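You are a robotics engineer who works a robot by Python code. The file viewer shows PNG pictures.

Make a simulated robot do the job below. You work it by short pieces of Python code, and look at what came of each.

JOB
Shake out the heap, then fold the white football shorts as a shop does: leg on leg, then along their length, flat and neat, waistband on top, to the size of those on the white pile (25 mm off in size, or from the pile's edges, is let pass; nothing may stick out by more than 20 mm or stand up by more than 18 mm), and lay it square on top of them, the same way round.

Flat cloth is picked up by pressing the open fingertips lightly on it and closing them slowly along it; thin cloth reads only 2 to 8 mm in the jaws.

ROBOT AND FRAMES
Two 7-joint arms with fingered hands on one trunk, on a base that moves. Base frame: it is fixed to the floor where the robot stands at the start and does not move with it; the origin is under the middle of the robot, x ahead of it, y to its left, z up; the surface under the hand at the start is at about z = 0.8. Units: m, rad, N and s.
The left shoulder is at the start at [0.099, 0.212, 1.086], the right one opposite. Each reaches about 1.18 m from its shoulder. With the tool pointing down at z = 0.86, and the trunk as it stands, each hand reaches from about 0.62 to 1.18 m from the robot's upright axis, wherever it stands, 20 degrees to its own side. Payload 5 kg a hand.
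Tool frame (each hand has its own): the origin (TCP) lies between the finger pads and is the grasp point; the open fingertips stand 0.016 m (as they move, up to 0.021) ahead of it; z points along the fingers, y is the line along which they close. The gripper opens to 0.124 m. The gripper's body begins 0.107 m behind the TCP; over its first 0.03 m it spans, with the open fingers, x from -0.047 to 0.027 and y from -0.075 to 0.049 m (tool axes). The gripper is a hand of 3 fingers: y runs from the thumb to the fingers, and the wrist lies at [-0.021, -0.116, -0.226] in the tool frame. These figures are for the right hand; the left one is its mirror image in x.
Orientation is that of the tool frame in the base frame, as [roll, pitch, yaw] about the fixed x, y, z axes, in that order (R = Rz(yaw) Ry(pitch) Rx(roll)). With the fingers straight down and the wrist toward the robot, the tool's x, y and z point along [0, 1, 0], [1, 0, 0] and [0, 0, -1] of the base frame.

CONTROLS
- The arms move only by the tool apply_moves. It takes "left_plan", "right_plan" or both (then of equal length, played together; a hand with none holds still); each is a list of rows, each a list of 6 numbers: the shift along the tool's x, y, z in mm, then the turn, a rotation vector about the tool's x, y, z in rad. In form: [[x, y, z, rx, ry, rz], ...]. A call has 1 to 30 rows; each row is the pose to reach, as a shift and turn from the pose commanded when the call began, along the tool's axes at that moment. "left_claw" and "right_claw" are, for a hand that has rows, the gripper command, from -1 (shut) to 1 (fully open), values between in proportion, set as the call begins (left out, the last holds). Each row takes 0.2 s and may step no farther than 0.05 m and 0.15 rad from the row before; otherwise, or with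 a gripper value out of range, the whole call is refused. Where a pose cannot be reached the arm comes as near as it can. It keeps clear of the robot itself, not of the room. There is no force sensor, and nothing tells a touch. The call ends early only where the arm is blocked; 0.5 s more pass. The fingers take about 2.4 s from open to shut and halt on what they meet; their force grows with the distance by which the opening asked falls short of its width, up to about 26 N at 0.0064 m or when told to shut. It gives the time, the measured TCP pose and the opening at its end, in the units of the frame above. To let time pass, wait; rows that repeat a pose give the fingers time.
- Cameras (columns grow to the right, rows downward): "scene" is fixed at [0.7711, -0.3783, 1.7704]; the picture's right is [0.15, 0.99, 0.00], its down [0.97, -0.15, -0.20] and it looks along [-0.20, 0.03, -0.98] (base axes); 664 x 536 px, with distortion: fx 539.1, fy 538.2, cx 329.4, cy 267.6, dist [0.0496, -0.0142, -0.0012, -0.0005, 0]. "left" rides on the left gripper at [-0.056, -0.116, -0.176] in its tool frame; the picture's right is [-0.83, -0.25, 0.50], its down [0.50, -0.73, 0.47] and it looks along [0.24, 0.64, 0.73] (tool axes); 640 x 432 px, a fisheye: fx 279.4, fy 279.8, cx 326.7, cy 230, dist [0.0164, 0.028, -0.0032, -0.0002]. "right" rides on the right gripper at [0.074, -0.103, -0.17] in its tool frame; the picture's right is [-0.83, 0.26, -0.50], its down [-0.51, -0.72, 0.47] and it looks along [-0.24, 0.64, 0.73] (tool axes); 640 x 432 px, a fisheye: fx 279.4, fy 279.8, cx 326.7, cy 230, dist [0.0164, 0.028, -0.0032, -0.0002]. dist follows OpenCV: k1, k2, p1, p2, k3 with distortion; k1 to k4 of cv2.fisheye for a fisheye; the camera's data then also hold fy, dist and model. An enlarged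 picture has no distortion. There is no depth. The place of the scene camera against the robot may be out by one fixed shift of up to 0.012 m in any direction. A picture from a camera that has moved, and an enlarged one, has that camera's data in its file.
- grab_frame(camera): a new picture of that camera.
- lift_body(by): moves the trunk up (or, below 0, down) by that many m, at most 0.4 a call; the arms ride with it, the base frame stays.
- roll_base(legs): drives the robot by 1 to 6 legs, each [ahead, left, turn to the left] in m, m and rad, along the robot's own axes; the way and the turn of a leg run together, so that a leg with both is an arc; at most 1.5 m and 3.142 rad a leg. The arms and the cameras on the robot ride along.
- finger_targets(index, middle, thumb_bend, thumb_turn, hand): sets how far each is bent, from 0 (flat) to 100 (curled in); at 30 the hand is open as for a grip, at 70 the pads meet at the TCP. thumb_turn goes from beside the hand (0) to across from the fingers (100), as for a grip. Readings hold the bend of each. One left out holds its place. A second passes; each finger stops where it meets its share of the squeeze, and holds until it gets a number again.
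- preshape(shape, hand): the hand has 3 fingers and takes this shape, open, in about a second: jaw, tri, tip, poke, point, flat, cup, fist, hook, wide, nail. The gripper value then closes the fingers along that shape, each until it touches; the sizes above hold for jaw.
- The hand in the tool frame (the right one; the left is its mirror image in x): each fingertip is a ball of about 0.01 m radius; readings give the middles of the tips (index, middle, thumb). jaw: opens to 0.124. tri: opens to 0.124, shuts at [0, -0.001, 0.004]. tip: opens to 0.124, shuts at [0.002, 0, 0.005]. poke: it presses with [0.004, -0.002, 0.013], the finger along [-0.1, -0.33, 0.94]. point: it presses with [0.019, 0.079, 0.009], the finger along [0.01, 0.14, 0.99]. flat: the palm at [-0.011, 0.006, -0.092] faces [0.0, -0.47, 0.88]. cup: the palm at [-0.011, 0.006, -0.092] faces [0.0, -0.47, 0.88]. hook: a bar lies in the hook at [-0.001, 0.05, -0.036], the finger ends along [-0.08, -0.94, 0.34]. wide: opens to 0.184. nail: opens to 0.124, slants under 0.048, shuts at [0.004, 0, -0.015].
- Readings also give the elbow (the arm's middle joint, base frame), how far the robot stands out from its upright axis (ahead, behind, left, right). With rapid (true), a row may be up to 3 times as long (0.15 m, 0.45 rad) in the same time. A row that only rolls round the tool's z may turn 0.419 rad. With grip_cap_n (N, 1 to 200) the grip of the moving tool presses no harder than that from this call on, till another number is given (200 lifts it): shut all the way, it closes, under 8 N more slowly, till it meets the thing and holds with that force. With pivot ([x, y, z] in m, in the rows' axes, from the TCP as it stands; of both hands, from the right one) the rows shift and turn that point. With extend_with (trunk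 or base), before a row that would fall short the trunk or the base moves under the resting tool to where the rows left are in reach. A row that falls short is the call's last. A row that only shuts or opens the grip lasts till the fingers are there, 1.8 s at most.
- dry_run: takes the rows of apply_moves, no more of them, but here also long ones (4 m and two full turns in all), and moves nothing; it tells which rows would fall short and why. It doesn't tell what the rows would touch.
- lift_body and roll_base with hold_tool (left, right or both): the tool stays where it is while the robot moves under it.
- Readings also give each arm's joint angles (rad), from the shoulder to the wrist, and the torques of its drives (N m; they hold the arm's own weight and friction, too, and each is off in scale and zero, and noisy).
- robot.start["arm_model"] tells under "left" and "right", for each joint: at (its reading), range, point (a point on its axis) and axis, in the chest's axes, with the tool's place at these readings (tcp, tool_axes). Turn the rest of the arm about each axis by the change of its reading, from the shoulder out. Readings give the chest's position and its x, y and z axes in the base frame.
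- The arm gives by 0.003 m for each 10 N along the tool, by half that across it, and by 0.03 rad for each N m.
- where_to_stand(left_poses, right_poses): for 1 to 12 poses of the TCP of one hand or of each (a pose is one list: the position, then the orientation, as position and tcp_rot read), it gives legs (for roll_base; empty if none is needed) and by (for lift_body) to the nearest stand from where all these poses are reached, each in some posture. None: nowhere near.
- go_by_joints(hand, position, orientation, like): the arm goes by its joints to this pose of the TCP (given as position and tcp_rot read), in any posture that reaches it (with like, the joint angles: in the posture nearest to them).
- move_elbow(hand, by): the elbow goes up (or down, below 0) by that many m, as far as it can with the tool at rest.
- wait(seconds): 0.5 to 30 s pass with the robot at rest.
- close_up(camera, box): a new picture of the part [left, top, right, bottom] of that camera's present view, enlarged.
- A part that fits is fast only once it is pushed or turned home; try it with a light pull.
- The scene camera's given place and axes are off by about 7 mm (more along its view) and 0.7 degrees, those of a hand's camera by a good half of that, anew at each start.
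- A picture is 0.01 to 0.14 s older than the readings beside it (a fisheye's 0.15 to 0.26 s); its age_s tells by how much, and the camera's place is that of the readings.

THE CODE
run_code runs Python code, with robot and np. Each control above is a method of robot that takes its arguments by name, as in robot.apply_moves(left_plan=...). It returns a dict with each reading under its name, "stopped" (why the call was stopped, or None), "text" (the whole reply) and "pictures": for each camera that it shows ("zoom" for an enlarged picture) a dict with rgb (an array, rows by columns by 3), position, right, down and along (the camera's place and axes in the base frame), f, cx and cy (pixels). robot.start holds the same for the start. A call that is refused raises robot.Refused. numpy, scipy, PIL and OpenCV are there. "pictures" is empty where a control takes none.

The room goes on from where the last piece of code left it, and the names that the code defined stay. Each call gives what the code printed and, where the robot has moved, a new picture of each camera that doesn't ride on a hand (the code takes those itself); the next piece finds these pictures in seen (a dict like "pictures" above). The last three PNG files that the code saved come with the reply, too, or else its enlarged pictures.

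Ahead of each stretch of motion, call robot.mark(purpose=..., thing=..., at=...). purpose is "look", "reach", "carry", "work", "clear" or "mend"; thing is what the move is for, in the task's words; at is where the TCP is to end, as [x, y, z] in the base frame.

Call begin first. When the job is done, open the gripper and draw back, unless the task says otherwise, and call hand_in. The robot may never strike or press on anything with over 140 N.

Request:
begin()

```text
The code runs in /workdir/runs/start0.
time: 0.0
left_position: [0.6368, -0.0504, 1.1184]
left_tcp_rot: [-3.138, -0.009, 1.567]
left_gripper_width: 0.1237
left_shape: jaw
left_bend: [30.0, 30.0, 30.0, 97.0]
left_fingertips: [[-0.0093, 0.0704, 0.0035], [0.0163, 0.0715, 0.0047], [0.0008, -0.0721, 0.0022]]
left_joint angles: [2.299, 0.391, -1.07, 2.019, 1.197, -2.011, 1.407]
left_joint torques: [35.28, -0.81, 16.94, -1.95, -1.66, 0.38, -0.12]
left_elbow: [0.5489, 0.365, 1.148]
right_position: [0.4857, -0.6807, 1.0877]
right_tcp_rot: [-3.141, 0.003, 1.569]
right_gripper_width: 0.1237
right_shape: jaw
right_bend: [30.0, 30.0, 30.0, 97.0]
right_fingertips: [[0.0091, 0.0715, 0.0038], [-0.0154, 0.0727, 0.0049], [-0.0002, -0.0722, 0.0023]]
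right_joint angles: [0.438, 1.258, 1.075, 1.874, 1.426, -1.833, 0.024]
right_joint torques: [10.47, 37.91, 12.03, 0.93, 0.22, 1.25, 0.4]
right_elbow: [0.0928, -0.6772, 0.9679]
trunk travel left (down, up): [-0.275, 0.288]
robot x, y, heading: [0.0017, 0.0001, -0.003]
stands out: [0.73, 0.3, 0.45, 0.78]
chest position: [0.0828, -0.0, 1.0982]
chest axes: [[0.8074, 0.0, -0.59], [0.0, 1.0, 0.0], [0.59, 0.0, 0.8074]]
at 0 s; pictures: scene
```

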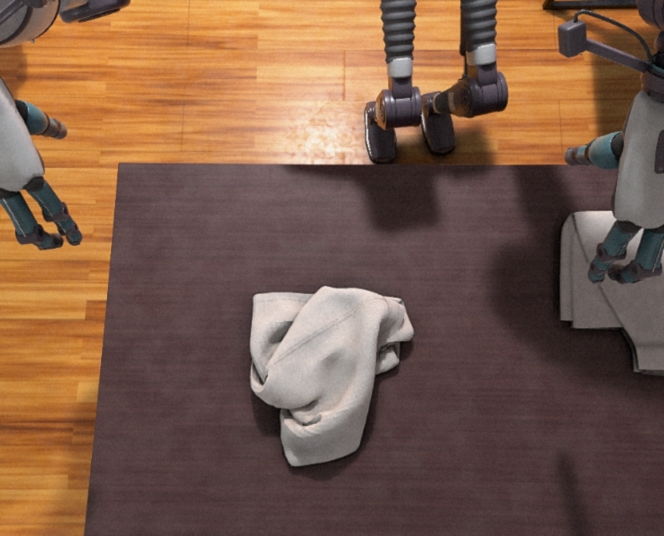

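```python
import cv2, json
from PIL import Image
print(robot.start.keys())
p=robot.start['pictures']['scene']
print({k:v for k,v in p.items() if k!='rgb'})
print(robot.start['arm_model'])
for c in ['left','right']:
    r=robot.grab_frame(camera=c)
    q=r['pictures'][c]
    print({k:v for k,v in q.items() if k!='rgb'})
    Image.fromarray(q['rgb']).resize((1280,864),Image.LANCZOS).save(c+'.png')
r=robot.close_up(camera='scene',box=[220,260,440,480])
print(r['text'])
Image.fromarray(r['pictures']['zoom']['rgb']).save('z.png')
```

```text
dict_keys(['stopped', 'text', 'time', 'left_position', 'left_tcp_rot', 'left_gripper_width', 'left_shape', 'left_bend', 'left_fingertips', 'left_joint angles', 'left_joint torques', 'left_elbow', 'right_position', 'right_tcp_rot', 'right_gripper_width', 'right_shape', 'right_bend', 'right_fingertips', 'right_joint angles', 'right_joint torques', 'right_elbow', 'trunk travel left (down, up)', 'robot x, y, heading', 'stands out', 'chest position', 'chest axes', 'pictures', 'arm_model'])
{'position': array([ 0.7711, -0.3783,  1.7704]), 'right': array([0.1491, 0.9888, 0.    ]), 'down': array([ 0.9683, -0.146 , -0.2026]), 'along': array([-0.2004,  0.0302, -0.9793]), 'f': 539.1, 'cx': 329.4, 'cy': 267.6, 'fy': 538.2, 'dist': array([ 0.0496, -0.0142, -0.0012, -0.0005,  0.    ]), 'model': 'radial', 'age_s': 0.09}
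{'left': {'at': [2.29895, 0.39113, -1.06954, 2.01847, 1.19764, -2.01114, 1.40674], 'range': [[-1.15192, 2.96706], [-0.40143, 2.56563], [-2.56563, 2.56563], [0.03491, 2.51327], [-2.86234, 2.86234], [-2.00713, 2.00713], [-3.00197, 3.00197]], 'point': [[0.02, 0.1279, 0.0], [0.02, 0.2117, 0.0], [0.119, 0.2664, 0.0883], [0.3476, 0.365, 0.3152], [0.3176, 0.2381, 0.3806], [0.2089, -0.0309, 0.4579], [0.2615, -0.0306, 0.4418]], 'axis': [[0.0, -1.0, 0.0], [-0.6655, 0.0, 0.7464], [-0.69, -0.3813, -0.6153], [0.7204, -0.4443, -0.5326], [0.3621, 0.8959, -0.2575], [-0.2882, -0.1552, -0.9449], [-0.9562, -0.0053, 0.2925]], 'slides': [False, False, False, False, False, False, False], 'tcp': [0.4352, -0.0505, 0.3433], 'tool_axes': [[-0.0026, 1.0, 0.0095], [0.8091, -0.0035, 0.5876], [0.5876, 0.0092, -0.8091]]}, 'right': {'at': [0.4386, 1.25786, 1.07547, 1.87413, 1.42611, -1.83242, 0.02478], 'range': [[-1.15192, 2.96706], [-0.40143, 2.56563], [-2.56563, 2.56563], [0.03491, 2.51327], [-2.86234, 2.86234], [-2.00713, 2.00713], [-3.00197, 3.00197]], 'point': [[0.02, -0.128, 0.0], [0.02, -0.2117, 0.0], [0.0388, -0.3483, -0.04], [0.0852, -0.6766, -0.0989], [0.0951, -0.7085, 0.0431], [0.1047, -0.7008, 0.3431], [0.1574, -0.701, 0.3272]], 'axis': [[0.0, -1.0, 0.0], [-0.9053, 0.0, -0.4248], [0.1308, -0.9514, -0.2787], [-0.9886, -0.1463, 0.0356], [0.0322, 0.0258, 0.9991], [0.003, -0.9997, 0.0257], [0.9572, -0.0046, -0.2895]], 'slides': [False, False, False, False, False, False, False], 'tcp': [0.3314, -0.6806, 0.2293], 'tool_axes': [[0.0042, 1.0, -0.002], [0.8073, -0.0022, 0.5902], [0.5902, -0.0041, -0.8073]]}}
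{'position': array([ 0.522 , -0.1071,  1.2949]), 'right': array([-0.2596, -0.8246, -0.5028]), 'down': array([-0.7246,  0.5105, -0.463 ]), 'along': array([ 0.6384,  0.2441, -0.73  ]), 'f': 279.4, 'cx': 326.7, 'cy': 230.0, 'fy': 279.8, 'dist': array([ 0.0164,  0.028 , -0.0032, -0.0002]), 'model': 'fisheye', 'age_s': 0.236}
{'position': array([ 0.3828, -0.6073,  1.2563]), 'right': array([ 0.2583, -0.8266,  0.5001]), 'down': array([-0.7223, -0.5089, -0.4682]), 'along': array([ 0.6416, -0.2403, -0.7285]), 'f': 279.4, 'cx': 326.7, 'cy': 230.0, 'fy': 279.8, 'dist': array([ 0.0164,  0.028 , -0.0032, -0.0002]), 'model': 'fisheye', 'age_s': 0.157}
2.45 times; it has an f, cx and cy of its own
at 0 s; pictures: left.png, right.png, z.png
```

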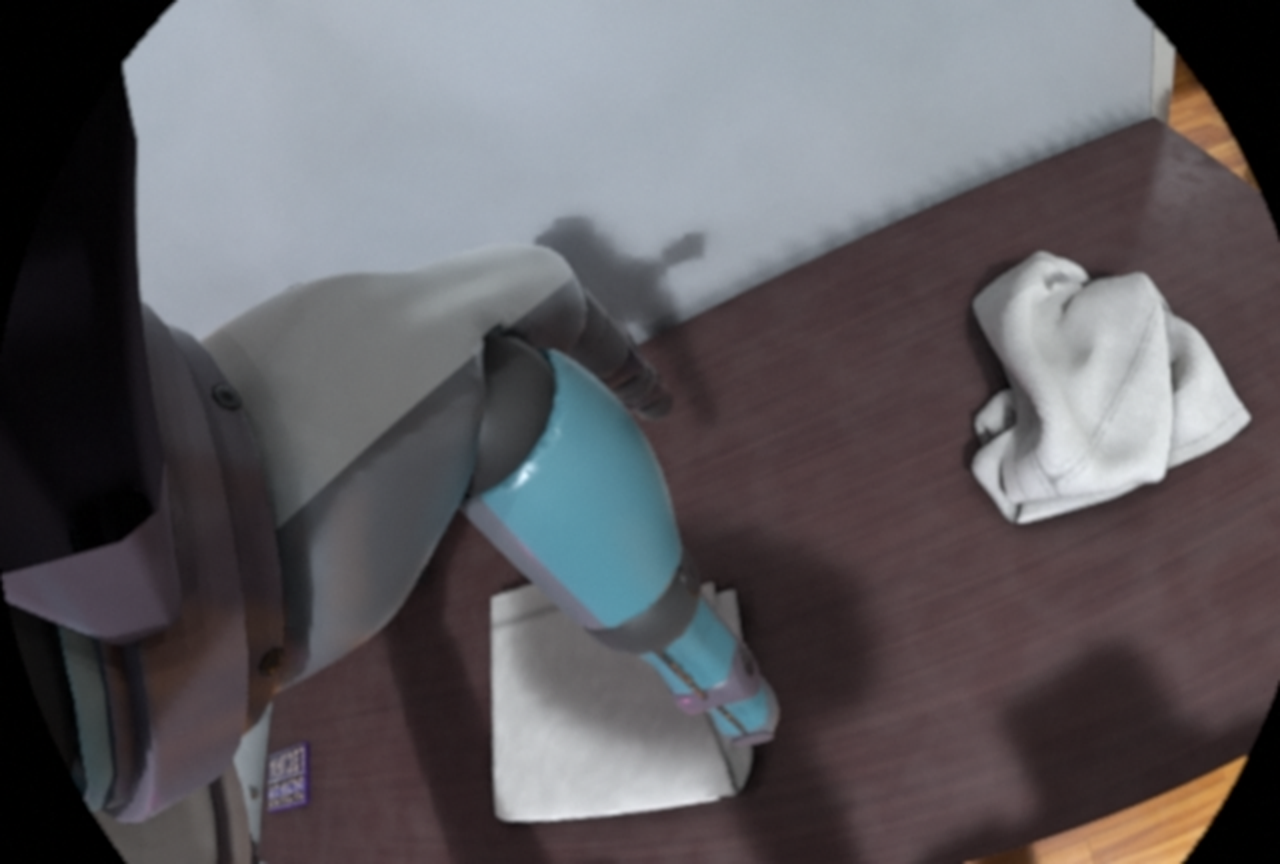

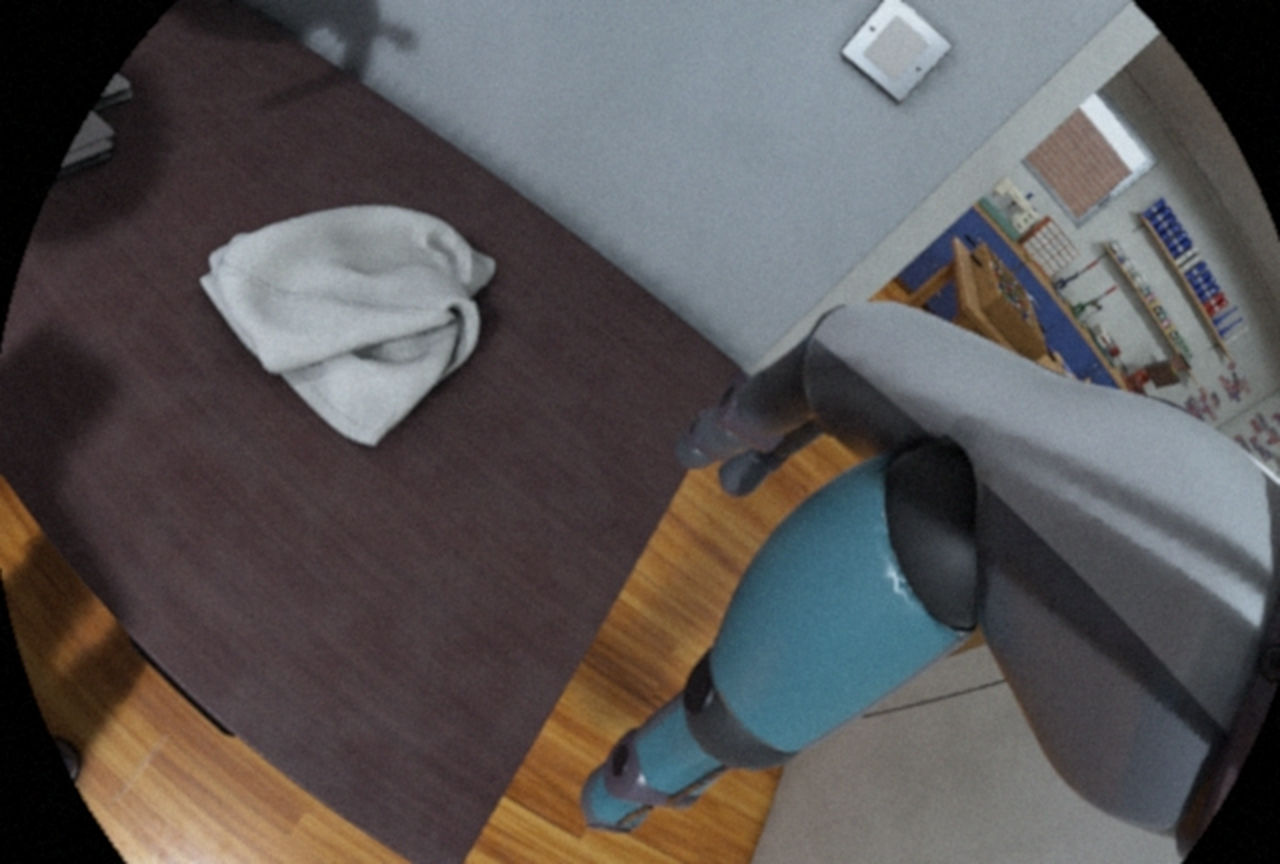

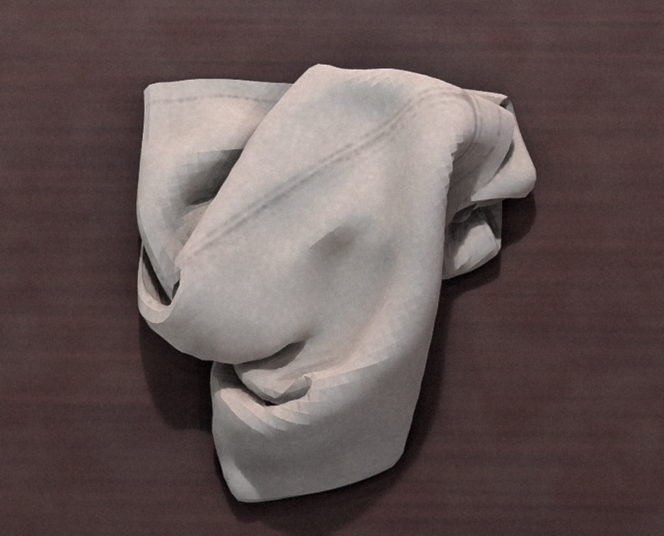

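```python
from scipy.spatial.transform import Rotation as Rot
def camR(p): return np.array([p['right'],p['down'],p['along']]).T
def rays(p,uv):
    uv=np.asarray(uv,float).reshape(-1,1,2)
    K=np.array([[p['f'],0,p['cx']],[0,p.get('fy',p['f']),p['cy']],[0,0,1]])
    m=p.get('model',None)
    if m=='fisheye': n=cv2.fisheye.undistortPoints(uv,K,np.array(p['dist'],float).reshape(4,1))
    elif m=='radial': n=cv2.undistortPoints(uv,K,np.array(p['dist'],float))
    else: n=cv2.undistortPoints(uv,K,None)
    n=n.reshape(-1,2); d=np.c_[n,np.ones(len(n))]@camR(p).T
    return d/np.linalg.norm(d,axis=1,keepdims=True)
def onz(p,uv,z=0.8):
    d=rays(p,uv); o=np.array(p['position']); t=(z-o[2])/d[:,2]
    return o+d*t[:,None]
def proj(p,P):
    P=np.asarray(P,float).reshape(-1,3); Q=(P-np.array(p['position']))@camR(p)
    K=np.array([[p['f'],0,p['cx']],[0,p.get('fy',p['f']),p['cy']],[0,0,1]])
    m=p.get('model',None)
    if m=='fisheye':
        r=np.hypot(Q[:,0],Q[:,1]); th=np.arctan2(r,Q[:,2]); k=p['dist']
        td=th*(1+k[0]*th**2+k[1]*th**4+k[2]*th**6+k[3]*th**8)
        s=td/np.maximum(r,1e-9)
        return np.c_[K[0,0]*Q[:,0]*s+K[0,2],K[1,1]*Q[:,1]*s+K[1,2]]
    D=np.array(p['dist'],float) if m=='radial' else np.zeros(5)
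    u,_=cv2.projectPoints(Q,np.zeros(3),np.zeros(3),K,D)
    return u.reshape(-1,2)
def tri(*obs):
    A=np.zeros((3,3));b=np.zeros(3);L=[]
    for p,uv in obs:
        d=rays(p,[uv])[0];o=np.array(p['position']);M=np.eye(3)-np.outer(d,d);A+=M;b+=M@o;L.append((o,M))
    X=np.linalg.solve(A,b)
    return X,[float(np.linalg.norm(M@(X-o))) for o,M in L]
def ortho(p,x0,x1,y0,y1,z=0.8,s=1000,grid=0.05,name=None):
    # picture: right=+y, down=+x (as scene)
    xs=np.arange(x0,x1,1/s);ys=np.arange(y0,y1,1/s)
    Y,X=np.meshgrid(ys,xs);P=np.c_[X.ravel(),Y.ravel(),np.full(X.size,z)]
    u=proj(p,P).astype(np.float32).reshape(X.shape+(2,))
    im=cv2.remap(np.ascontiguousarray(p['rgb']),u[...,0],u[...,1],cv2.INTER_CUBIC)
    if grid:
        ov=im.copy()
        for x in np.arange(np.ceil(x0/grid)*grid,x1,grid):
            r=int(round((x-x0)*s));cv2.line(ov,(0,r),(im.shape[1],r),(0,255,255),1)
        for y in np.arange(np.ceil(y0/grid)*grid,y1,grid):
            c=int(round((y-y0)*s));cv2.line(ov,(c,0),(c,im.shape[0]),(0,255,255),1)
        im=cv2.addWeighted(ov,0.25,im,0.75,0)
        for x in np.arange(np.ceil(x0/grid)*grid,x1,grid):
            r=int(round((x-x0)*s));cv2.putText(im,'%.2f'%x,(2,r-2),0,0.4,(255,255,0),1)
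        for y in np.arange(np.ceil(y0/grid)*grid,y1,grid):
            c=int(round((y-y0)*s));cv2.putText(im,'%.2f'%y,(c+2,12),0,0.4,(255,255,0),1)
    if name: Image.fromarray(im).save(name)
    return im
S0=robot.grab_frame(camera='scene')['pictures']['scene']
L0=robot.grab_frame(camera='left')['pictures']['left']
R0=robot.grab_frame(camera='right')['pictures']['right']
print(onz(S0,[[118,163],[610,168],[85,535],[0,535],[663,535]]))
print(tri((S0,(253,294)),(L0,(625,209)),(R0,(187,222))))
print(onz(R0,[[375,186],[233,430],[125,5]]))
print(onz(L0,[[577,59],[340,162],[135,350],[130,430],[622,378]]))
ortho(S0,0.3,1.15,-1.0,0.35,name='o.png')
z=robot.close_up(camera='scene',box=[500,190,664,390])['pictures']['zoom']
Image.fromarray(z['rgb']).save('z.png');Zp0=z
z=robot.close_up(camera='left',box=[220,260,410,430])['pictures']['zoom']
Image.fromarray(z['rgb']).save('z2.png');ZL0=z
print({k:v for k,v in z.items() if k!='rgb'},z['rgb'].shape)
```

```text
[[ 0.31242686 -0.7143783   0.8       ]
 [ 0.46188769  0.20331012  0.8       ]
 [ 0.95669756 -0.81132039  0.8       ]
 [ 0.93427832 -0.94607215  0.8       ]
 [ 1.09594428  0.12373278  0.8       ]]
(array([ 0.61395003, -0.49585259,  0.80605709]), [0.01289031671671803, 0.008243190573729213, 0.01202838193924128])
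[[ 1.03030928 -0.85277047  0.8       ]
 [ 0.34706734 -0.72467474  0.8       ]
 [ 1.19542011  0.24979078  0.8       ]]
[[ 1.00451274 -0.80365541  0.8       ]
 [ 1.14511868 -0.04710031  0.8       ]
 [ 0.9495576   1.00569141  0.8       ]
 [ 0.63112261  1.03763121  0.8       ]
 [ 0.40193324 -0.2978021   0.8       ]]
{'position': array([ 0.522 , -0.1071,  1.2949]), 'right': array([-0.2596, -0.8246, -0.5028]), 'down': array([-0.7246,  0.5105, -0.463 ]), 'along': array([ 0.6384,  0.2441, -0.73  ]), 'f': 756.7, 'cx': 362.6, 'cy': -60.4, 'age_s': 0.236} (640, 640, 3)
at 0 s; pictures: o.png, z.png, z2.png
```

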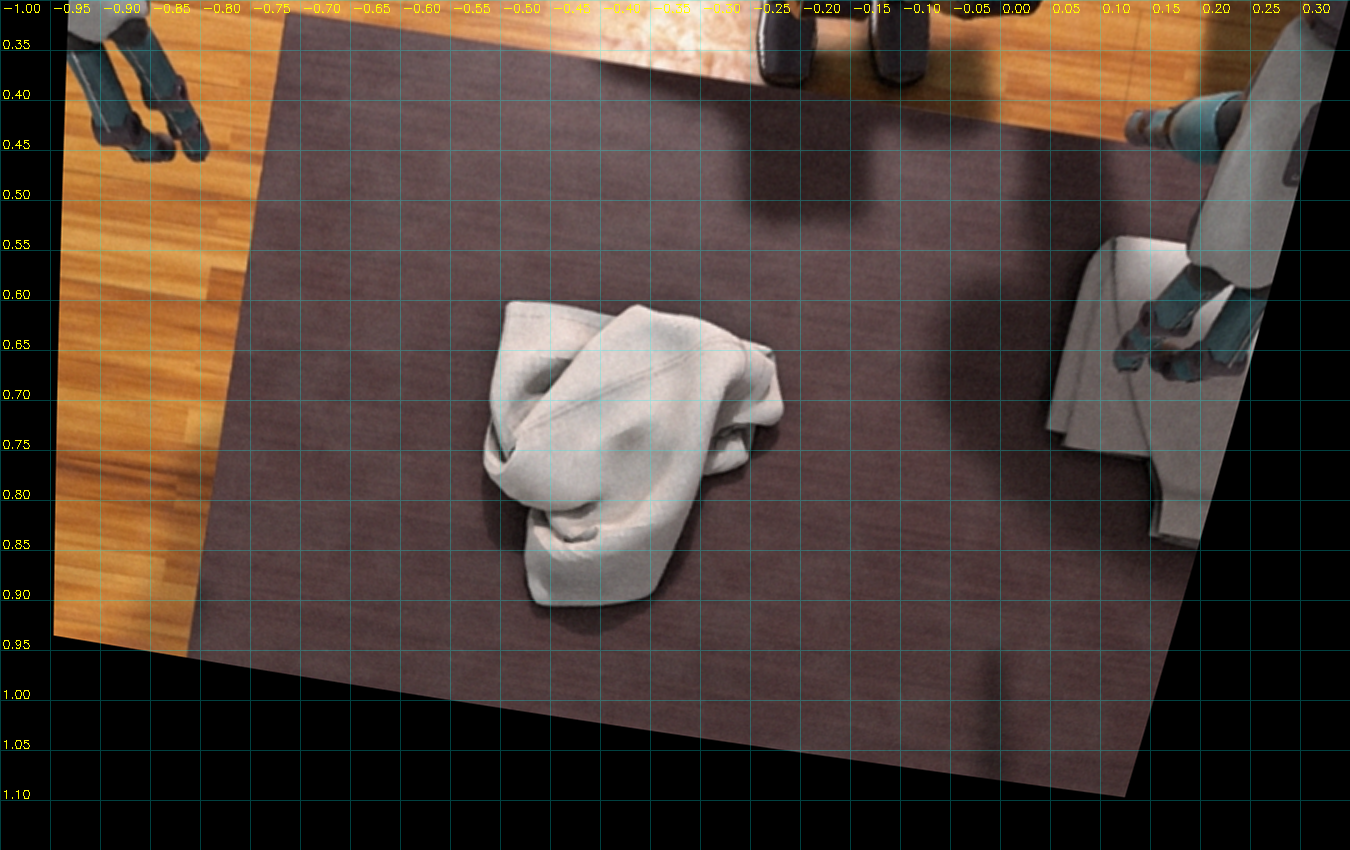

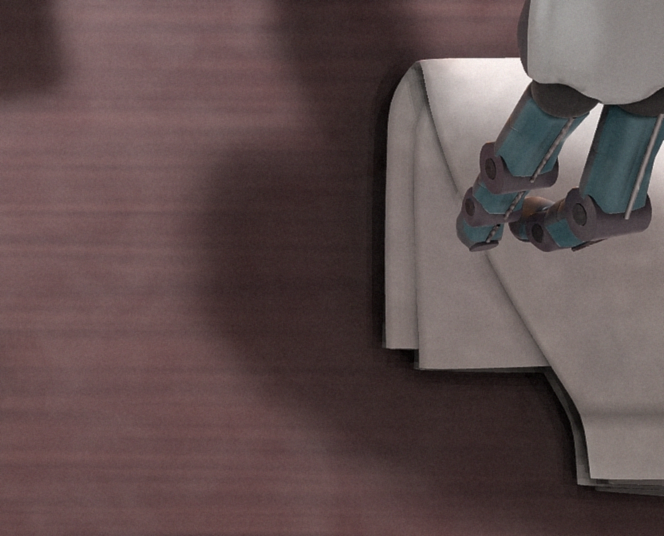

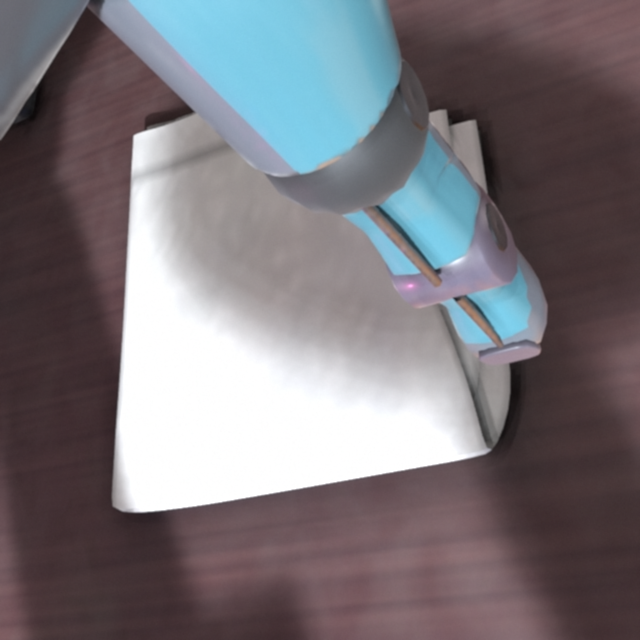

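```python
TH=np.arctan2(0.46188769-0.31242686,0.20331012+0.7143783)
print(np.degrees(TH))
EU=np.array([np.cos(TH),-np.sin(TH),0]);EV=np.array([np.sin(TH),np.cos(TH),0]);EZ=np.array([0,0,1.])
TM=np.array([EU,EV,EZ]).T
def W(u,v=None,z=None):
    q=np.array(u,float) if v is None else np.array([u,v,z],float)
    return q@TM.T
def T(P): return np.asarray(P,float)@TM
def orthoT(p,x0,x1,y0,y1,z=0.8,s=1000,grid=0.05,name=None,gain=1):
    xs=np.arange(x0,x1,1/s);ys=np.arange(y0,y1,1/s)
    Y,X=np.meshgrid(ys,xs);P=W(np.c_[X.ravel(),Y.ravel(),np.full(X.size,z)])
    u=proj(p,P).astype(np.float32).reshape(X.shape+(2,))
    im=cv2.remap(np.ascontiguousarray(p['rgb']),u[...,0],u[...,1],cv2.INTER_CUBIC)
    if gain!=1: im=np.clip(im.astype(float)*gain,0,255).astype(np.uint8)
    if grid:
        ov=im.copy()
        gx=np.arange(np.ceil(x0/grid-1e-6)*grid,x1,grid);gy=np.arange(np.ceil(y0/grid-1e-6)*grid,y1,grid)
        for x in gx:
            r=int(round((x-x0)*s));cv2.line(ov,(0,r),(im.shape[1],r),(0,255,255),1)
        for y in gy:
            c=int(round((y-y0)*s));cv2.line(ov,(c,0),(c,im.shape[0]),(0,255,255),1)
        im=cv2.addWeighted(ov,0.25,im,0.75,0)
        for x in gx:
            r=int(round((x-x0)*s));cv2.putText(im,'%.2f'%x,(2,r-2),0,0.4,(255,255,0),1)
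        for y in gy:
            c=int(round((y-y0)*s));cv2.putText(im,'%.2f'%y,(c+2,12),0,0.4,(255,255,0),1)
    if name: Image.fromarray(im).save(name)
    return im
a=orthoT(ZL0,0.45,0.9,0.1,0.55,z=0.83,s=1600)
b=orthoT(Zp0,0.45,0.9,0.1,0.55,z=0.83,s=1600)
Image.fromarray(np.hstack([a,b])).save('o.png')
print(T(onz(R0,[[375,186],[233,430],[125,5]])))
print(T(onz(L0,[[577,59],[340,162],[135,350],[130,430],[622,378]])))
print(T(onz(S0,[[118,163],[610,168],[85,535],[0,535],[663,535]])))
z=robot.close_up(camera='left',box=[470,110,640,280])['pictures']['zoom'];ZL1=z
z2=robot.close_up(camera='right',box=[90,80,260,250])['pictures']['zoom'];ZR1=z2
Image.fromarray(np.hstack([z['rgb'],z2['rgb']])).save('z.png')
z=robot.close_up(camera='scene',box=[320,275,430,385])['pictures']['zoom']
z2=robot.close_up(camera='scene',box=[240,275,350,385])['pictures']['zoom']
Image.fromarray(np.hstack([z2['rgb'],z['rgb']])).save('z2.png')
```

```text
9.250351564941894
[[ 1.15399217 -0.67605972  0.8       ]
 [ 0.45904433 -0.65946003  0.8       ]
 [ 1.1397206   0.43870448  0.8       ]]
[[ 1.12063593 -0.63173014  0.8       ]
 [ 1.13779815  0.13758846  0.8       ]
 [ 0.77554546  1.14525285  0.8       ]
 [ 0.45611731  1.1255893   0.8       ]
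 [ 0.44457753 -0.22931908  0.8       ]]
[[ 0.4231992  -0.65486589  0.8       ]
 [ 0.4231992   0.27491396  0.8       ]
 [ 1.0746747  -0.64698166  0.8       ]
 [ 1.07420818 -0.78358489  0.8       ]
 [ 1.06180207  0.29829521  0.8       ]]
at 0 s; pictures: o.png, z.png, z2.png
```

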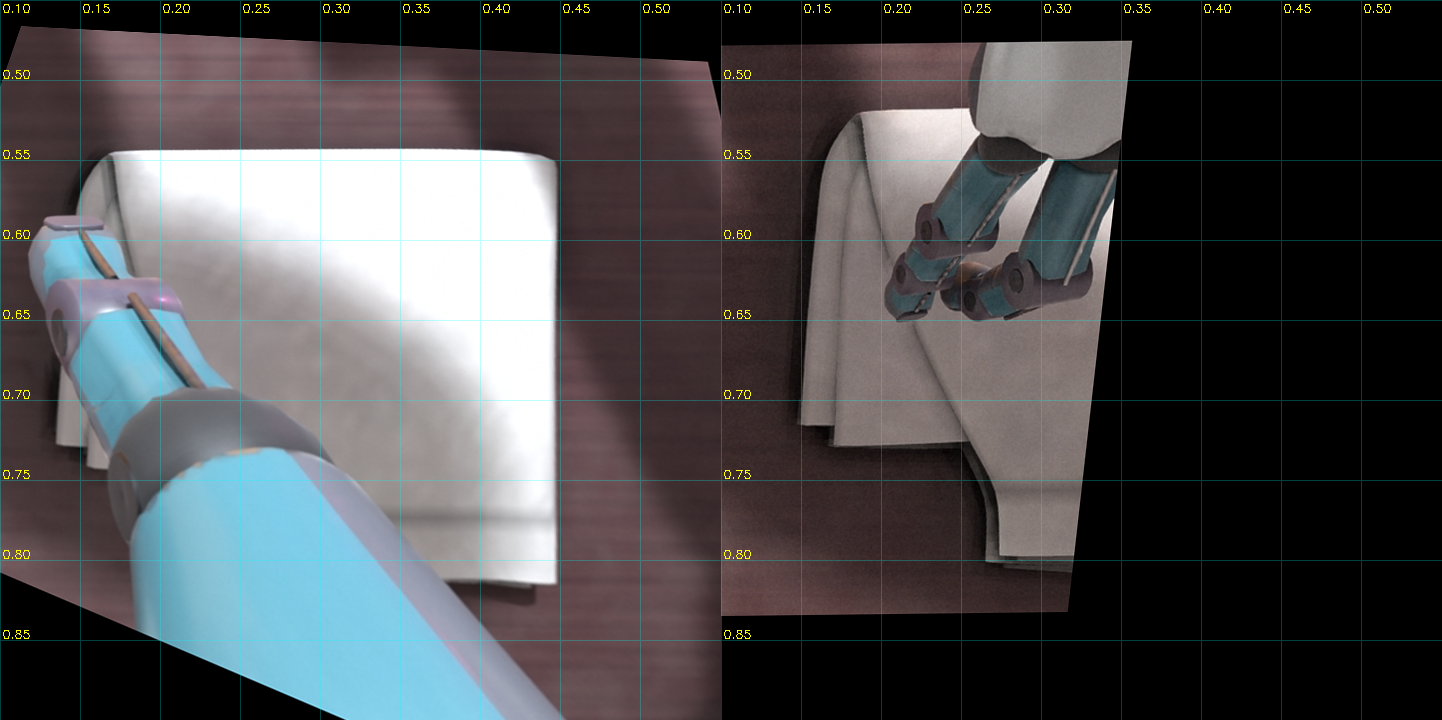

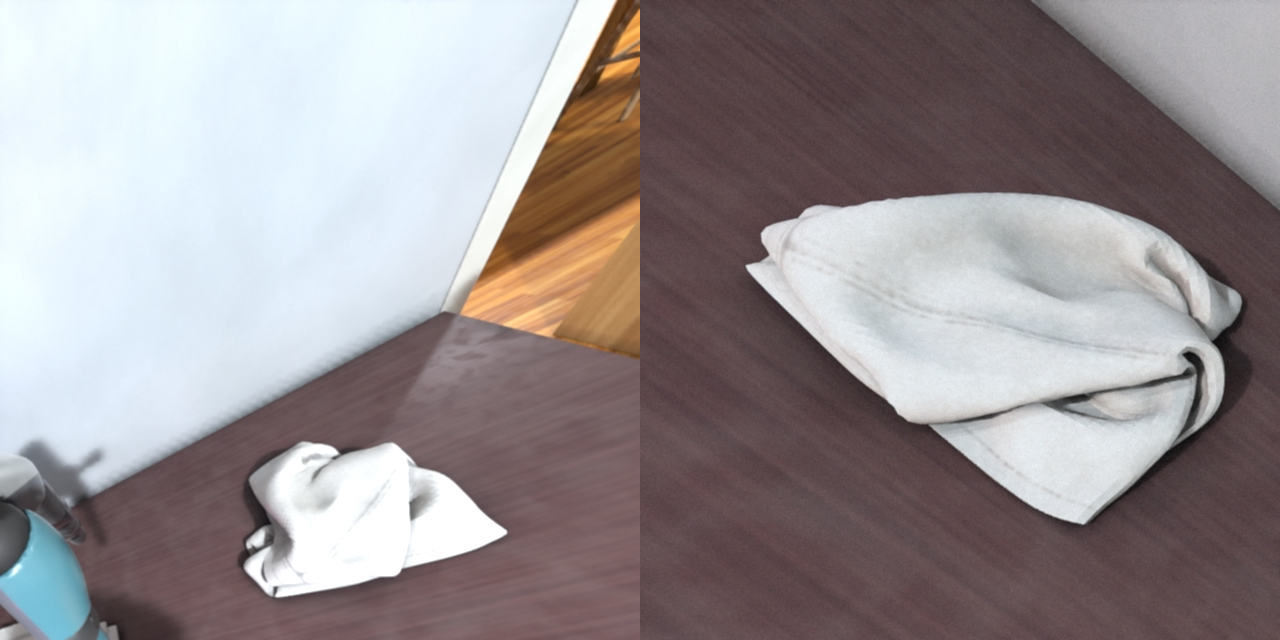

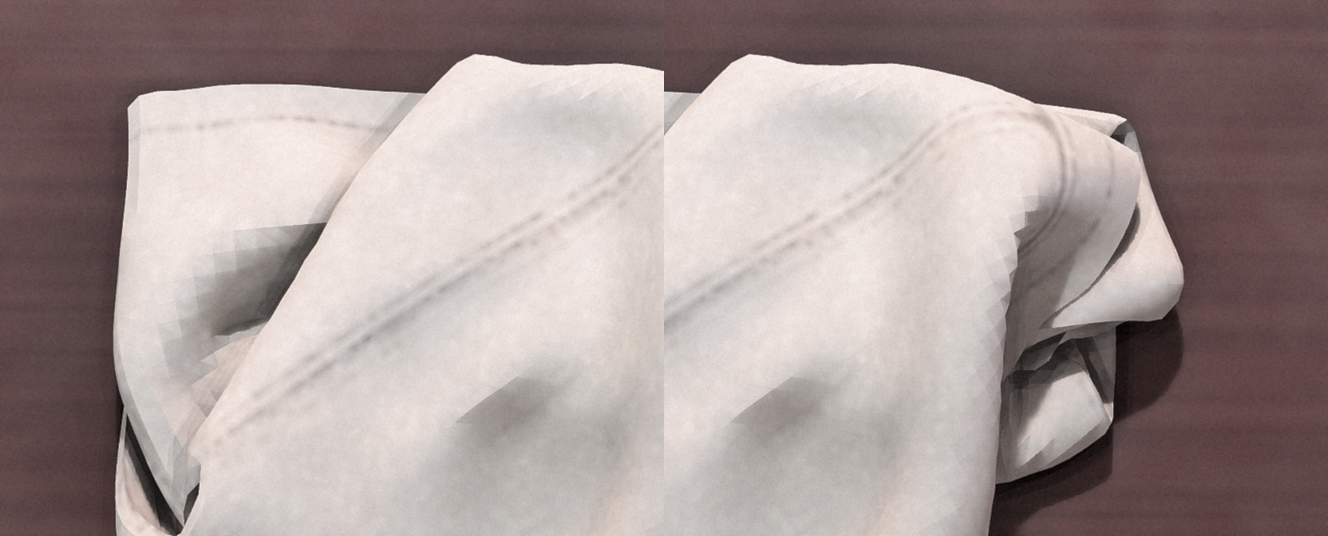

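```python
import time
def zoom(cam,box): return robot.close_up(camera=cam,box=[int(round(b)) for b in box])['pictures']['zoom']
def enh(im,lo=None,hi=None):
    g=cv2.cvtColor(im,cv2.COLOR_RGB2LAB);cl=cv2.createCLAHE(3.0,(4,4));g[...,0]=cl.apply(g[...,0]);return cv2.cvtColor(g,cv2.COLOR_LAB2RGB)
def sv(name,*ims):
    h=max(i.shape[0] for i in ims)
    Image.fromarray(np.hstack([np.pad(i,((0,h-i.shape[0]),(0,0),(0,0))) for i in ims])).save(name)
a=zoom('left',[480,190,560,270]);b=zoom('left',[480,120,570,210])
sv('a.png',enh(a['rgb']),enh(b['rgb']))
a=zoom('right',[95,95,175,175]);b=zoom('right',[170,95,260,200])
sv('b.png',enh(a['rgb']),enh(b['rgb']))
a=zoom('scene',[245,350,375,470]);b=zoom('scene',[340,285,430,385])
sv('c.png',enh(a['rgb']),enh(b['rgb']))
```

```text
at 0 s; pictures: a.png, b.png, c.png
```

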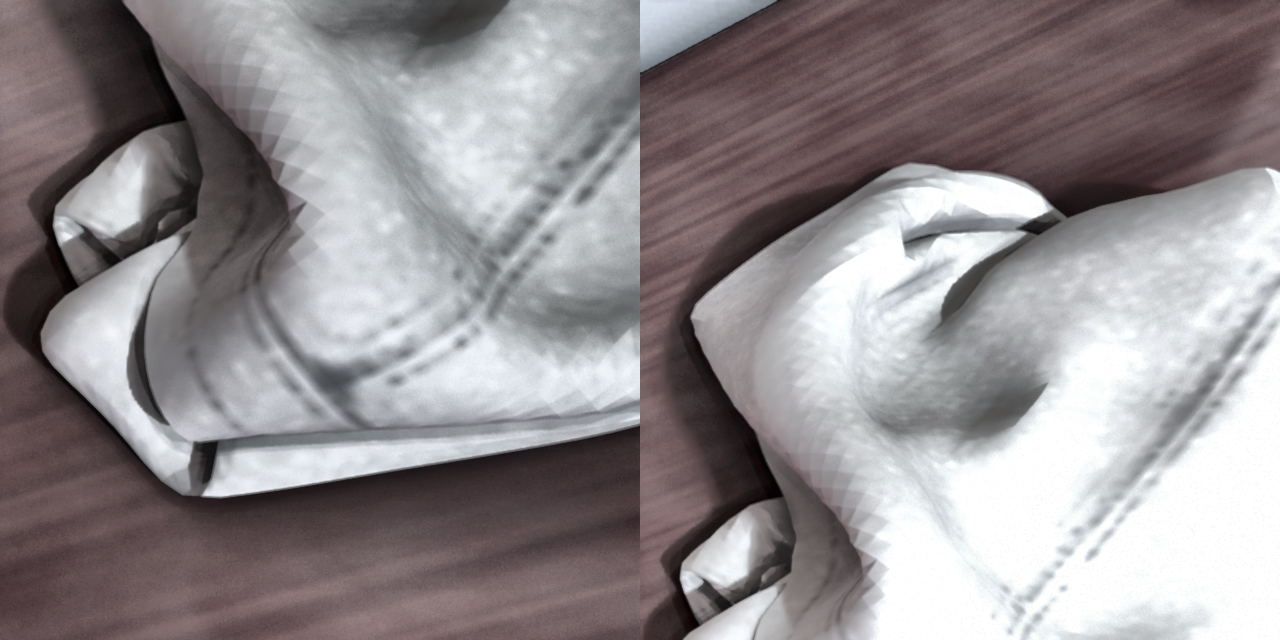

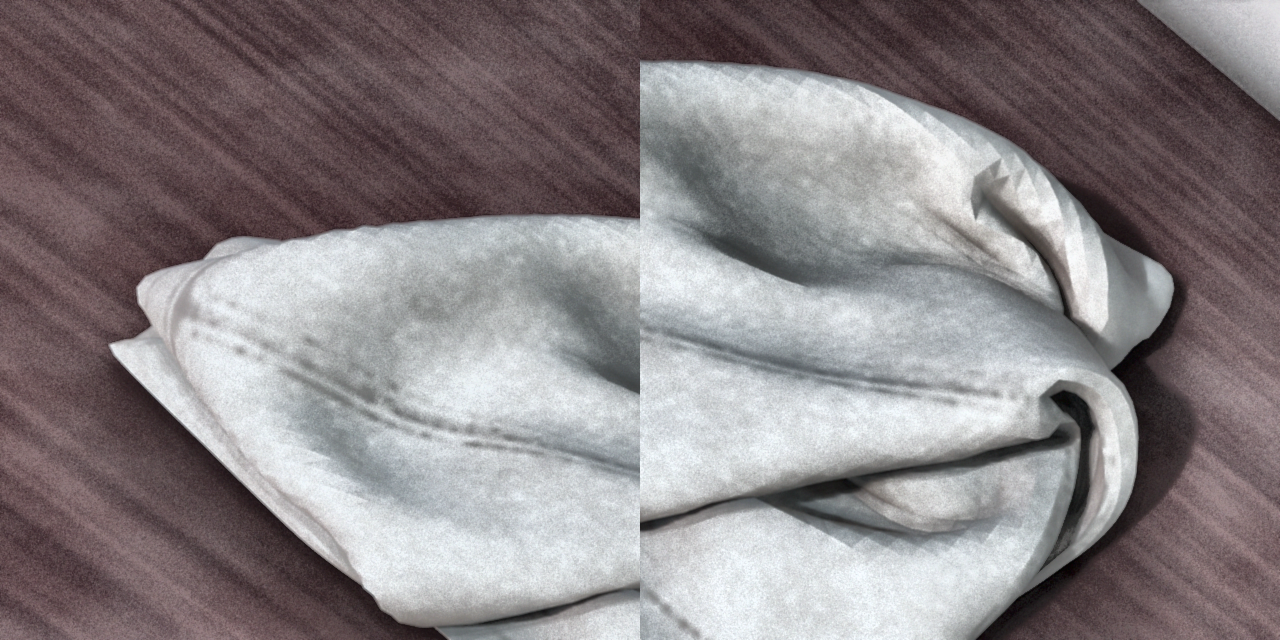

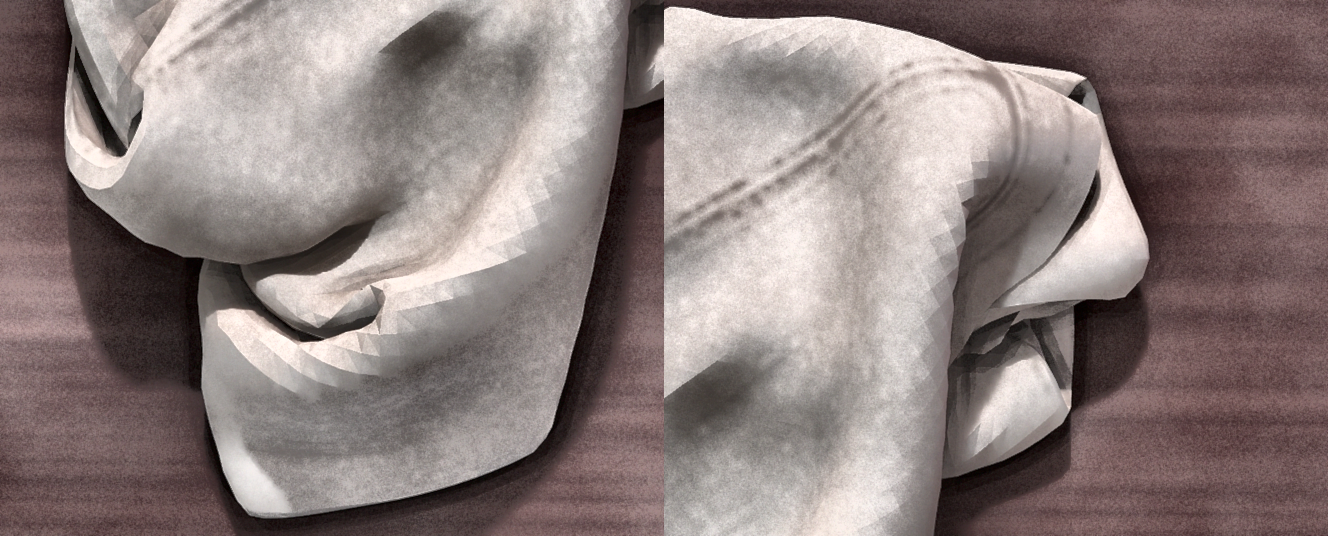

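```python
from scipy.optimize import least_squares
AM=robot.start['arm_model']
def fk(h,q,full=False):
    m=AM[h];R=np.eye(3);t=np.zeros(3);pts=[]
    for i in range(7):
        a=np.array(m['axis'][i]);a=a/np.linalg.norm(a);p=np.array(m['point'][i])
        pts.append(R@p+t)
        Ri=Rot.from_rotvec(a*(q[i]-m['at'][i])).as_matrix()
        t=R@(p-Ri@p)+t;R=R@Ri
    P=R@np.array(m['tcp'])+t;Rt=R@np.array(m['tool_axes']).T
    return (P,Rt,np.array(pts)) if full else (P,Rt)
st=robot.start
def chest(r): return np.array(r['chest position']),np.array(r['chest axes']).T
cp,cR=chest(st)
for h in ['left','right']:
    P,Rt,pts=fk(h,st[h+'_joint angles'],True);print(cp+cR@P,np.round(cR@Rt,3).T, cp+pts@cR.T)
def ik(h,P,R,ch,q0=None,tries=1):
    cp,cR=ch;m=AM[h];rg=np.array(m['range']);Pc=cR.T@(P-cp);Rc=cR.T@R
    best=None;rng=np.random.default_rng(0)
    for k in range(tries):
        qq=np.array(m['at'] if q0 is None else q0,float) if k==0 else rng.uniform(rg[:,0],rg[:,1])
        qq=np.clip(qq,rg[:,0]+0.031,rg[:,1]-0.031)
        def f(q):
            p,r=fk(h,q);return np.r_[p-Pc,0.2*Rot.from_matrix(r@Rc.T).as_rotvec(),0.0005*(q-qq)]
        s=least_squares(f,qq,bounds=(rg[:,0]+0.03,rg[:,1]-0.03),max_nfev=60)
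        e=np.linalg.norm(s.fun[:6])
        if best is None or e<best[0]: best=(e,s.x)
        if e<0.002: break
    return best
a=zoom('left',[480,190,560,270]);b=zoom('scene',[340,285,430,385]);c=zoom('right',[95,95,175,175])
print(b['rgb'].shape)
X=tri((a,(330,385)),(b,(995-664,75)));print(X,T(X[0]))
X=tri((a,(195,497)),(b,(1085-664,77)),(c,(110,347)));print(X,T(X[0]))
X=tri((a,(195,441)),(b,(1098-664,115)));print(X,T(X[0]))
X=tri((a,(42,335)),(b,(1148-664,262)),(c,(138,292)));print(X,T(X[0]))
print(robot.dry_run(left_plan=[[0,0,100,0,0,0]])['text'])
```

```text
[ 0.63666946 -0.05063196  1.11846806] [[ 0.004  1.     0.009]
 [ 1.    -0.004 -0.002]
 [-0.002  0.009 -1.   ]] [[ 0.098948    0.1279      1.0864    ]
 [ 0.098948    0.2117      1.0864    ]
 [ 0.23098403  0.26638275  1.09929071]
 [ 0.54944142  0.36493363  1.14761881]
 [ 0.56372895  0.23798517  1.21805105]
 [ 0.52141204 -0.031065    1.34443605]
 [ 0.55441343 -0.03076011  1.30042628]]
[ 0.48560008 -0.68064061  1.08737131] [[ 0.002  1.    -0.005]
 [ 1.    -0.002 -0.001]
 [-0.001 -0.005 -1.   ]] [[ 0.098948   -0.128       1.0864    ]
 [ 0.098948   -0.2117      1.0864    ]
 [ 0.09050476 -0.34830619  1.04303583]
 [ 0.09319408 -0.67661395  0.96813716]
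 [ 0.18508615 -0.70850481  1.07684933]
 [ 0.37008861 -0.70078625  1.31320815]
 [ 0.40318536 -0.70099034  1.26922307]]
(536, 664, 3)
(array([ 0.6572181 , -0.26403971,  0.87191012]), [0.0037107734665664995, 0.0037107734665663764]) [ 0.69111524 -0.15495907  0.87191012]
(array([ 0.66263718, -0.23649163,  0.80910677]), [0.005432949568275453, 0.013163539354995377, 0.011183761712916157]) [ 0.69203554 -0.12689813  0.80910677]
(array([ 0.66923812, -0.23375252,  0.85097066]), [0.00026125189622705817, 0.00026125189622718144]) [ 0.69811033 -0.12313355  0.85097066]
(array([ 0.71660364, -0.22521737,  0.80733018]), [0.01980749782946913, 0.00627160868994787, 0.018205924239523955]) [ 0.74348787 -0.10709546  0.80733018]
every row is in reach
left fingertips at the last pose, as now bent (base frame): [[0.707, -0.059, 1.014], [0.708, -0.034, 1.013], [0.564, -0.049, 1.017]]
at 0 s; pictures: scene, 020_zoom.png, 021_zoom.png, 022_zoom.png
```

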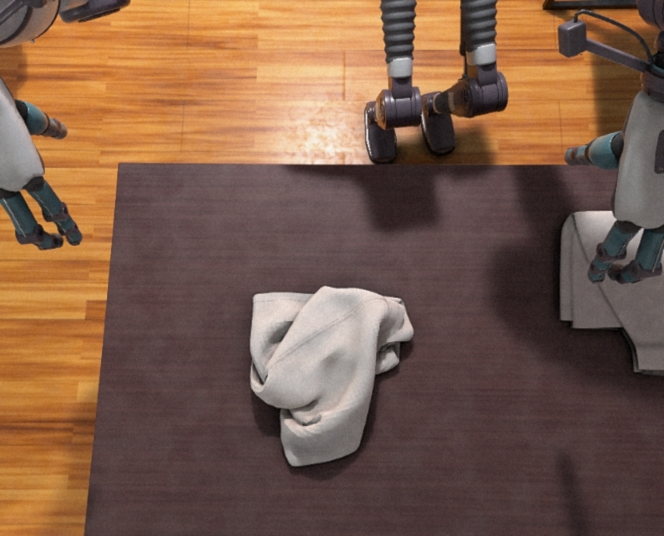

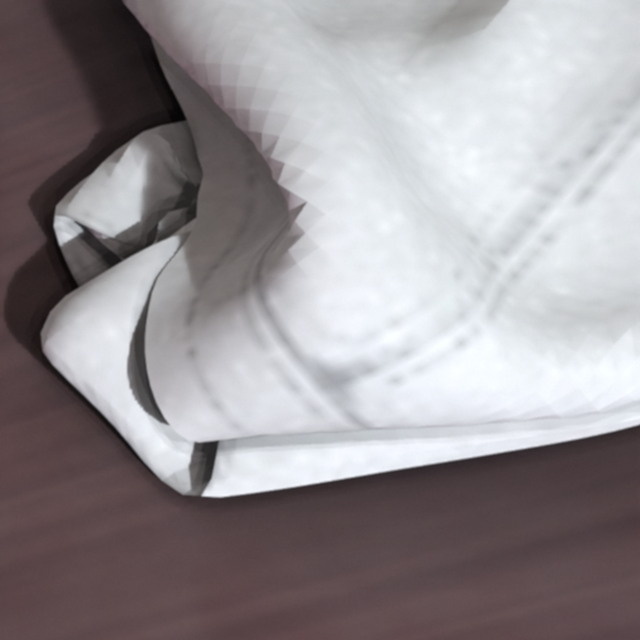

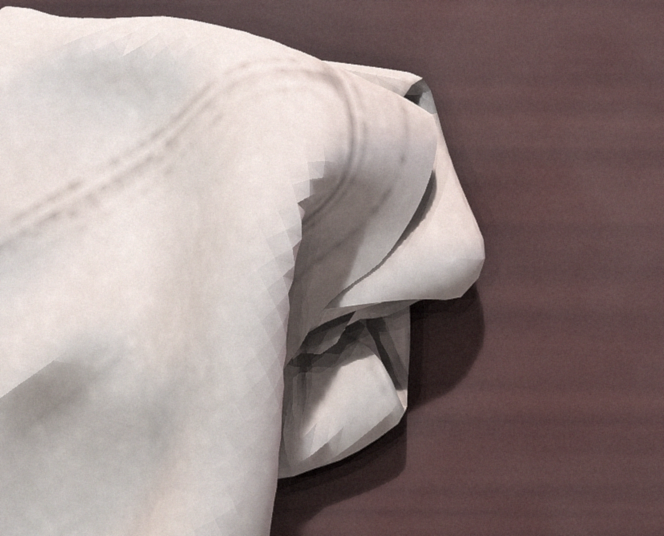

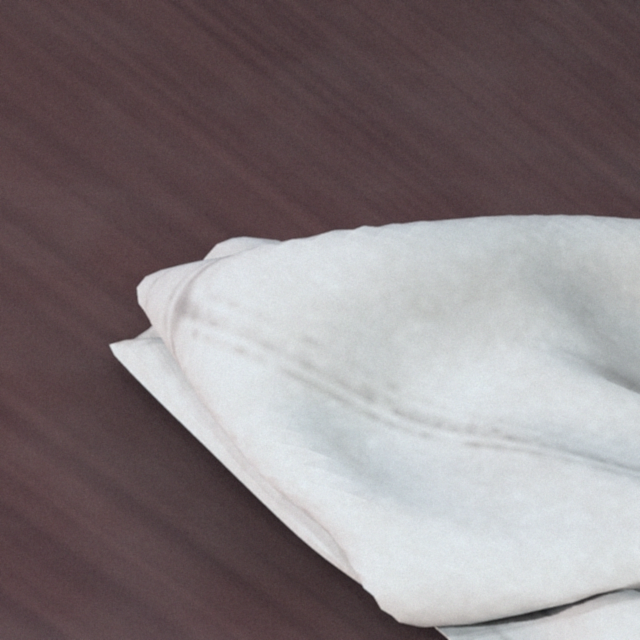

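```python
R_DOWN=np.array([[0,1,0],[1,0,0],[0,0,-1.]]).T
def RT(yaw=0,pitch=0,roll=0):
    # tool orientation: down, wrist toward the robot (table axes); pitch>0 tilts fingers forward, yaw>0 to the left, roll about the heading axis
    return TM@Rot.from_euler('z',yaw,degrees=True).as_matrix()@Rot.from_euler('x',roll,degrees=True).as_matrix()@Rot.from_euler('y',-pitch,degrees=True).as_matrix()@R_DOWN
def chest_at(u0,v0,head=0):
    B=TM@Rot.from_euler('z',head,degrees=True).as_matrix()
    return W(u0,v0,0)+B@np.array([0.0828,0,1.0982]),B@chest(robot.start)[1]
tests=[('left',(0.705,-0.145,0.85),(0,0)),('left',(0.75,-0.2,1.35),(0,70)),
('left',(0.48,-0.08,0.82),(0,20)),('right',(0.48,-0.42,0.82),(0,20)),
('left',(0.48,-0.08,0.82),(0,0)),('right',(0.48,-0.42,0.82),(0,0)),
('right',(0.5,-0.08,0.82),(60,0)),('left',(0.92,0.02,0.82),(0,0)),('left',(0.92,-0.52,0.82),(-20,0)),('left',(0.92,-0.52,0.82),(0,0)),
('left',(1.02,-0.26,0.83),(0,0)),('right',(1.02,-0.42,0.83),(0,0)),('right',(1.02,-0.42,0.83),(0,-20)),
('right',(0.53,0.2,0.85),(0,30)),('left',(0.53,0.42,0.85),(0,30)),('right',(0.8,0.2,1.15),(0,30))]
for b in [(0,0,9.25),(0,-0.2,0),(-0.08,-0.2,0),(0.08,-0.2,0)]:
    ch=chest_at(*b);print(b,[round(ik(h,W(p),RT(*o),ch,q0=robot.start['right_joint angles'] if h=='right' else [0.9,1.0,-1.07,1.87,-1.4,-1.6,0],tries=3)[0],3) for h,p,o in tests])
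print(T(onz(S0,[[382,162],[440,152]],0.0)))
print(T(onz(R0,[[400,385],[500,340],[380,430],[470,340]],0.0)),T(onz(R0,[[400,385],[500,340],[380,430]],0.8)))
```

```text
(0, 0, 9.25) [np.float64(0.0), np.float64(0.0), np.float64(0.0), np.float64(0.037), np.float64(0.0), np.float64(0.016), np.float64(0.022), np.float64(0.0), np.float64(0.129), np.float64(0.143), np.float64(0.04), np.float64(0.0), np.float64(0.0), np.float64(0.0), np.float64(0.014), np.float64(0.0)]
(0, -0.2, 0) [np.float64(0.0), np.float64(0.0), np.float64(0.108), np.float64(0.113), np.float64(0.059), np.float64(0.064), np.float64(0.0), np.float64(0.0), np.float64(0.0), np.float64(0.0), np.float64(0.0), np.float64(0.0), np.float64(0.0), np.float64(0.004), np.float64(0.0), np.float64(0.0)]
(-0.08, -0.2, 0) [np.float64(0.0), np.float64(0.0), np.float64(0.056), np.float64(0.06), np.float64(0.008), np.float64(0.012), np.float64(0.0), np.float64(0.0), np.float64(0.007), np.float64(0.015), np.float64(0.0), np.float64(0.0), np.float64(0.029), np.float64(0.0), np.float64(0.0), np.float64(0.0)]
(0.08, -0.2, 0) [np.float64(0.0), np.float64(0.0), np.float64(0.146), np.float64(0.157), np.float64(0.107), np.float64(0.113), np.float64(0.004), np.float64(0.0), np.float64(0.0), np.float64(0.0), np.float64(0.0), np.float64(0.0), np.float64(0.0), np.float64(0.021), np.float64(0.0), np.float64(0.0)]
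[[ 0.07702515 -0.0748585   0.        ]
 [ 0.03821378  0.12769     0.        ]]
[[ 1.03766189 -1.61973048  0.        ]
 [ 1.91864325 -2.72228931  0.        ]
 [ 0.74406991 -1.58151468  0.        ]
 [ 1.67350256 -2.23248351  0.        ]] [[ 0.67964714 -0.93081047  0.8       ]
 [ 0.99962787 -1.33127023  0.8       ]
 [ 0.57301176 -0.91693013  0.8       ]]
at 0 s; pictures: none, as the robot has not moved
```

```python
def roll_to(u,v,head=0,cur=None,**kw):
    x,y,th=cur
    tgt=W(u,v,0)[:2];dth=-TH+np.radians(head)-th
    d=tgt-np.array([x,y]);a=-(th+dth/2);Rm=np.array([[np.cos(a),-np.sin(a)],[np.sin(a),np.cos(a)]])
    l=Rm@d/np.sinc(dth/2/np.pi)
    return robot.roll_base(legs=[[float(l[0]),float(l[1]),float(dth)]],**kw)
robot.mark(purpose='reach',thing='white football shorts',at=W(0.58,-0.30,1.118).tolist())
r=roll_to(-0.06,-0.25,0,robot.start['robot x, y, heading'])
print(r['text']);last=r
S1=robot.grab_frame(camera='scene')['pictures']['scene']
L1=robot.grab_frame(camera='left')['pictures']['left']
R1=robot.grab_frame(camera='right')['pictures']['right']
sv('a.png',L1['rgb'],R1['rgb'])
Zp1=zoom('scene',[500,190,664,390]);sv('b.png',Zp1['rgb'],enh(Zp1['rgb']))
```

```text
time: 3.2
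left_position: [0.5223, -0.3875, 1.1184]
left_tcp_rot: [-3.138, -0.009, 1.409]
left_gripper_width: 0.1237
left_shape: jaw
left_bend: [30.0, 30.0, 30.0, 97.0]
left_fingertips: [[-0.0093, 0.0704, 0.0035], [0.0163, 0.0715, 0.0047], [0.0008, -0.0721, 0.0022]]
left_joint angles: [2.299, 0.391, -1.07, 2.019, 1.197, -2.011, 1.407]
left_joint torques: [35.86, -1.14, 16.86, -1.88, -1.73, 0.28, -0.11]
left_elbow: [0.5019, 0.0372, 1.1478]
right_position: [0.2737, -0.986, 1.0877]
right_tcp_rot: [3.141, 0.003, 1.41]
right_gripper_width: 0.1237
right_shape: jaw
right_bend: [30.0, 30.0, 30.0, 97.0]
right_fingertips: [[0.0091, 0.0715, 0.0038], [-0.0154, 0.0727, 0.0049], [-0.0002, -0.0722, 0.0023]]
right_joint angles: [0.438, 1.258, 1.075, 1.874, 1.426, -1.833, 0.024]
right_joint torques: [10.46, 37.6, 12.0, 0.78, 0.34, 1.29, 0.38]
right_elbow: [-0.1132, -0.92, 0.9681]
trunk travel left (down, up): [-0.275, 0.288]
robot x, y, heading: [-0.0974, -0.2346, -0.161]
stands out: [0.73, 0.3, 0.45, 0.78]
chest position: [-0.0165, -0.2501, 1.0981]
chest axes: [[0.7974, -0.1274, -0.5899], [0.158, 0.9874, 0.0003], [0.5824, -0.0935, 0.8075]]
at 3 s; pictures: scene, a.png, b.png
```

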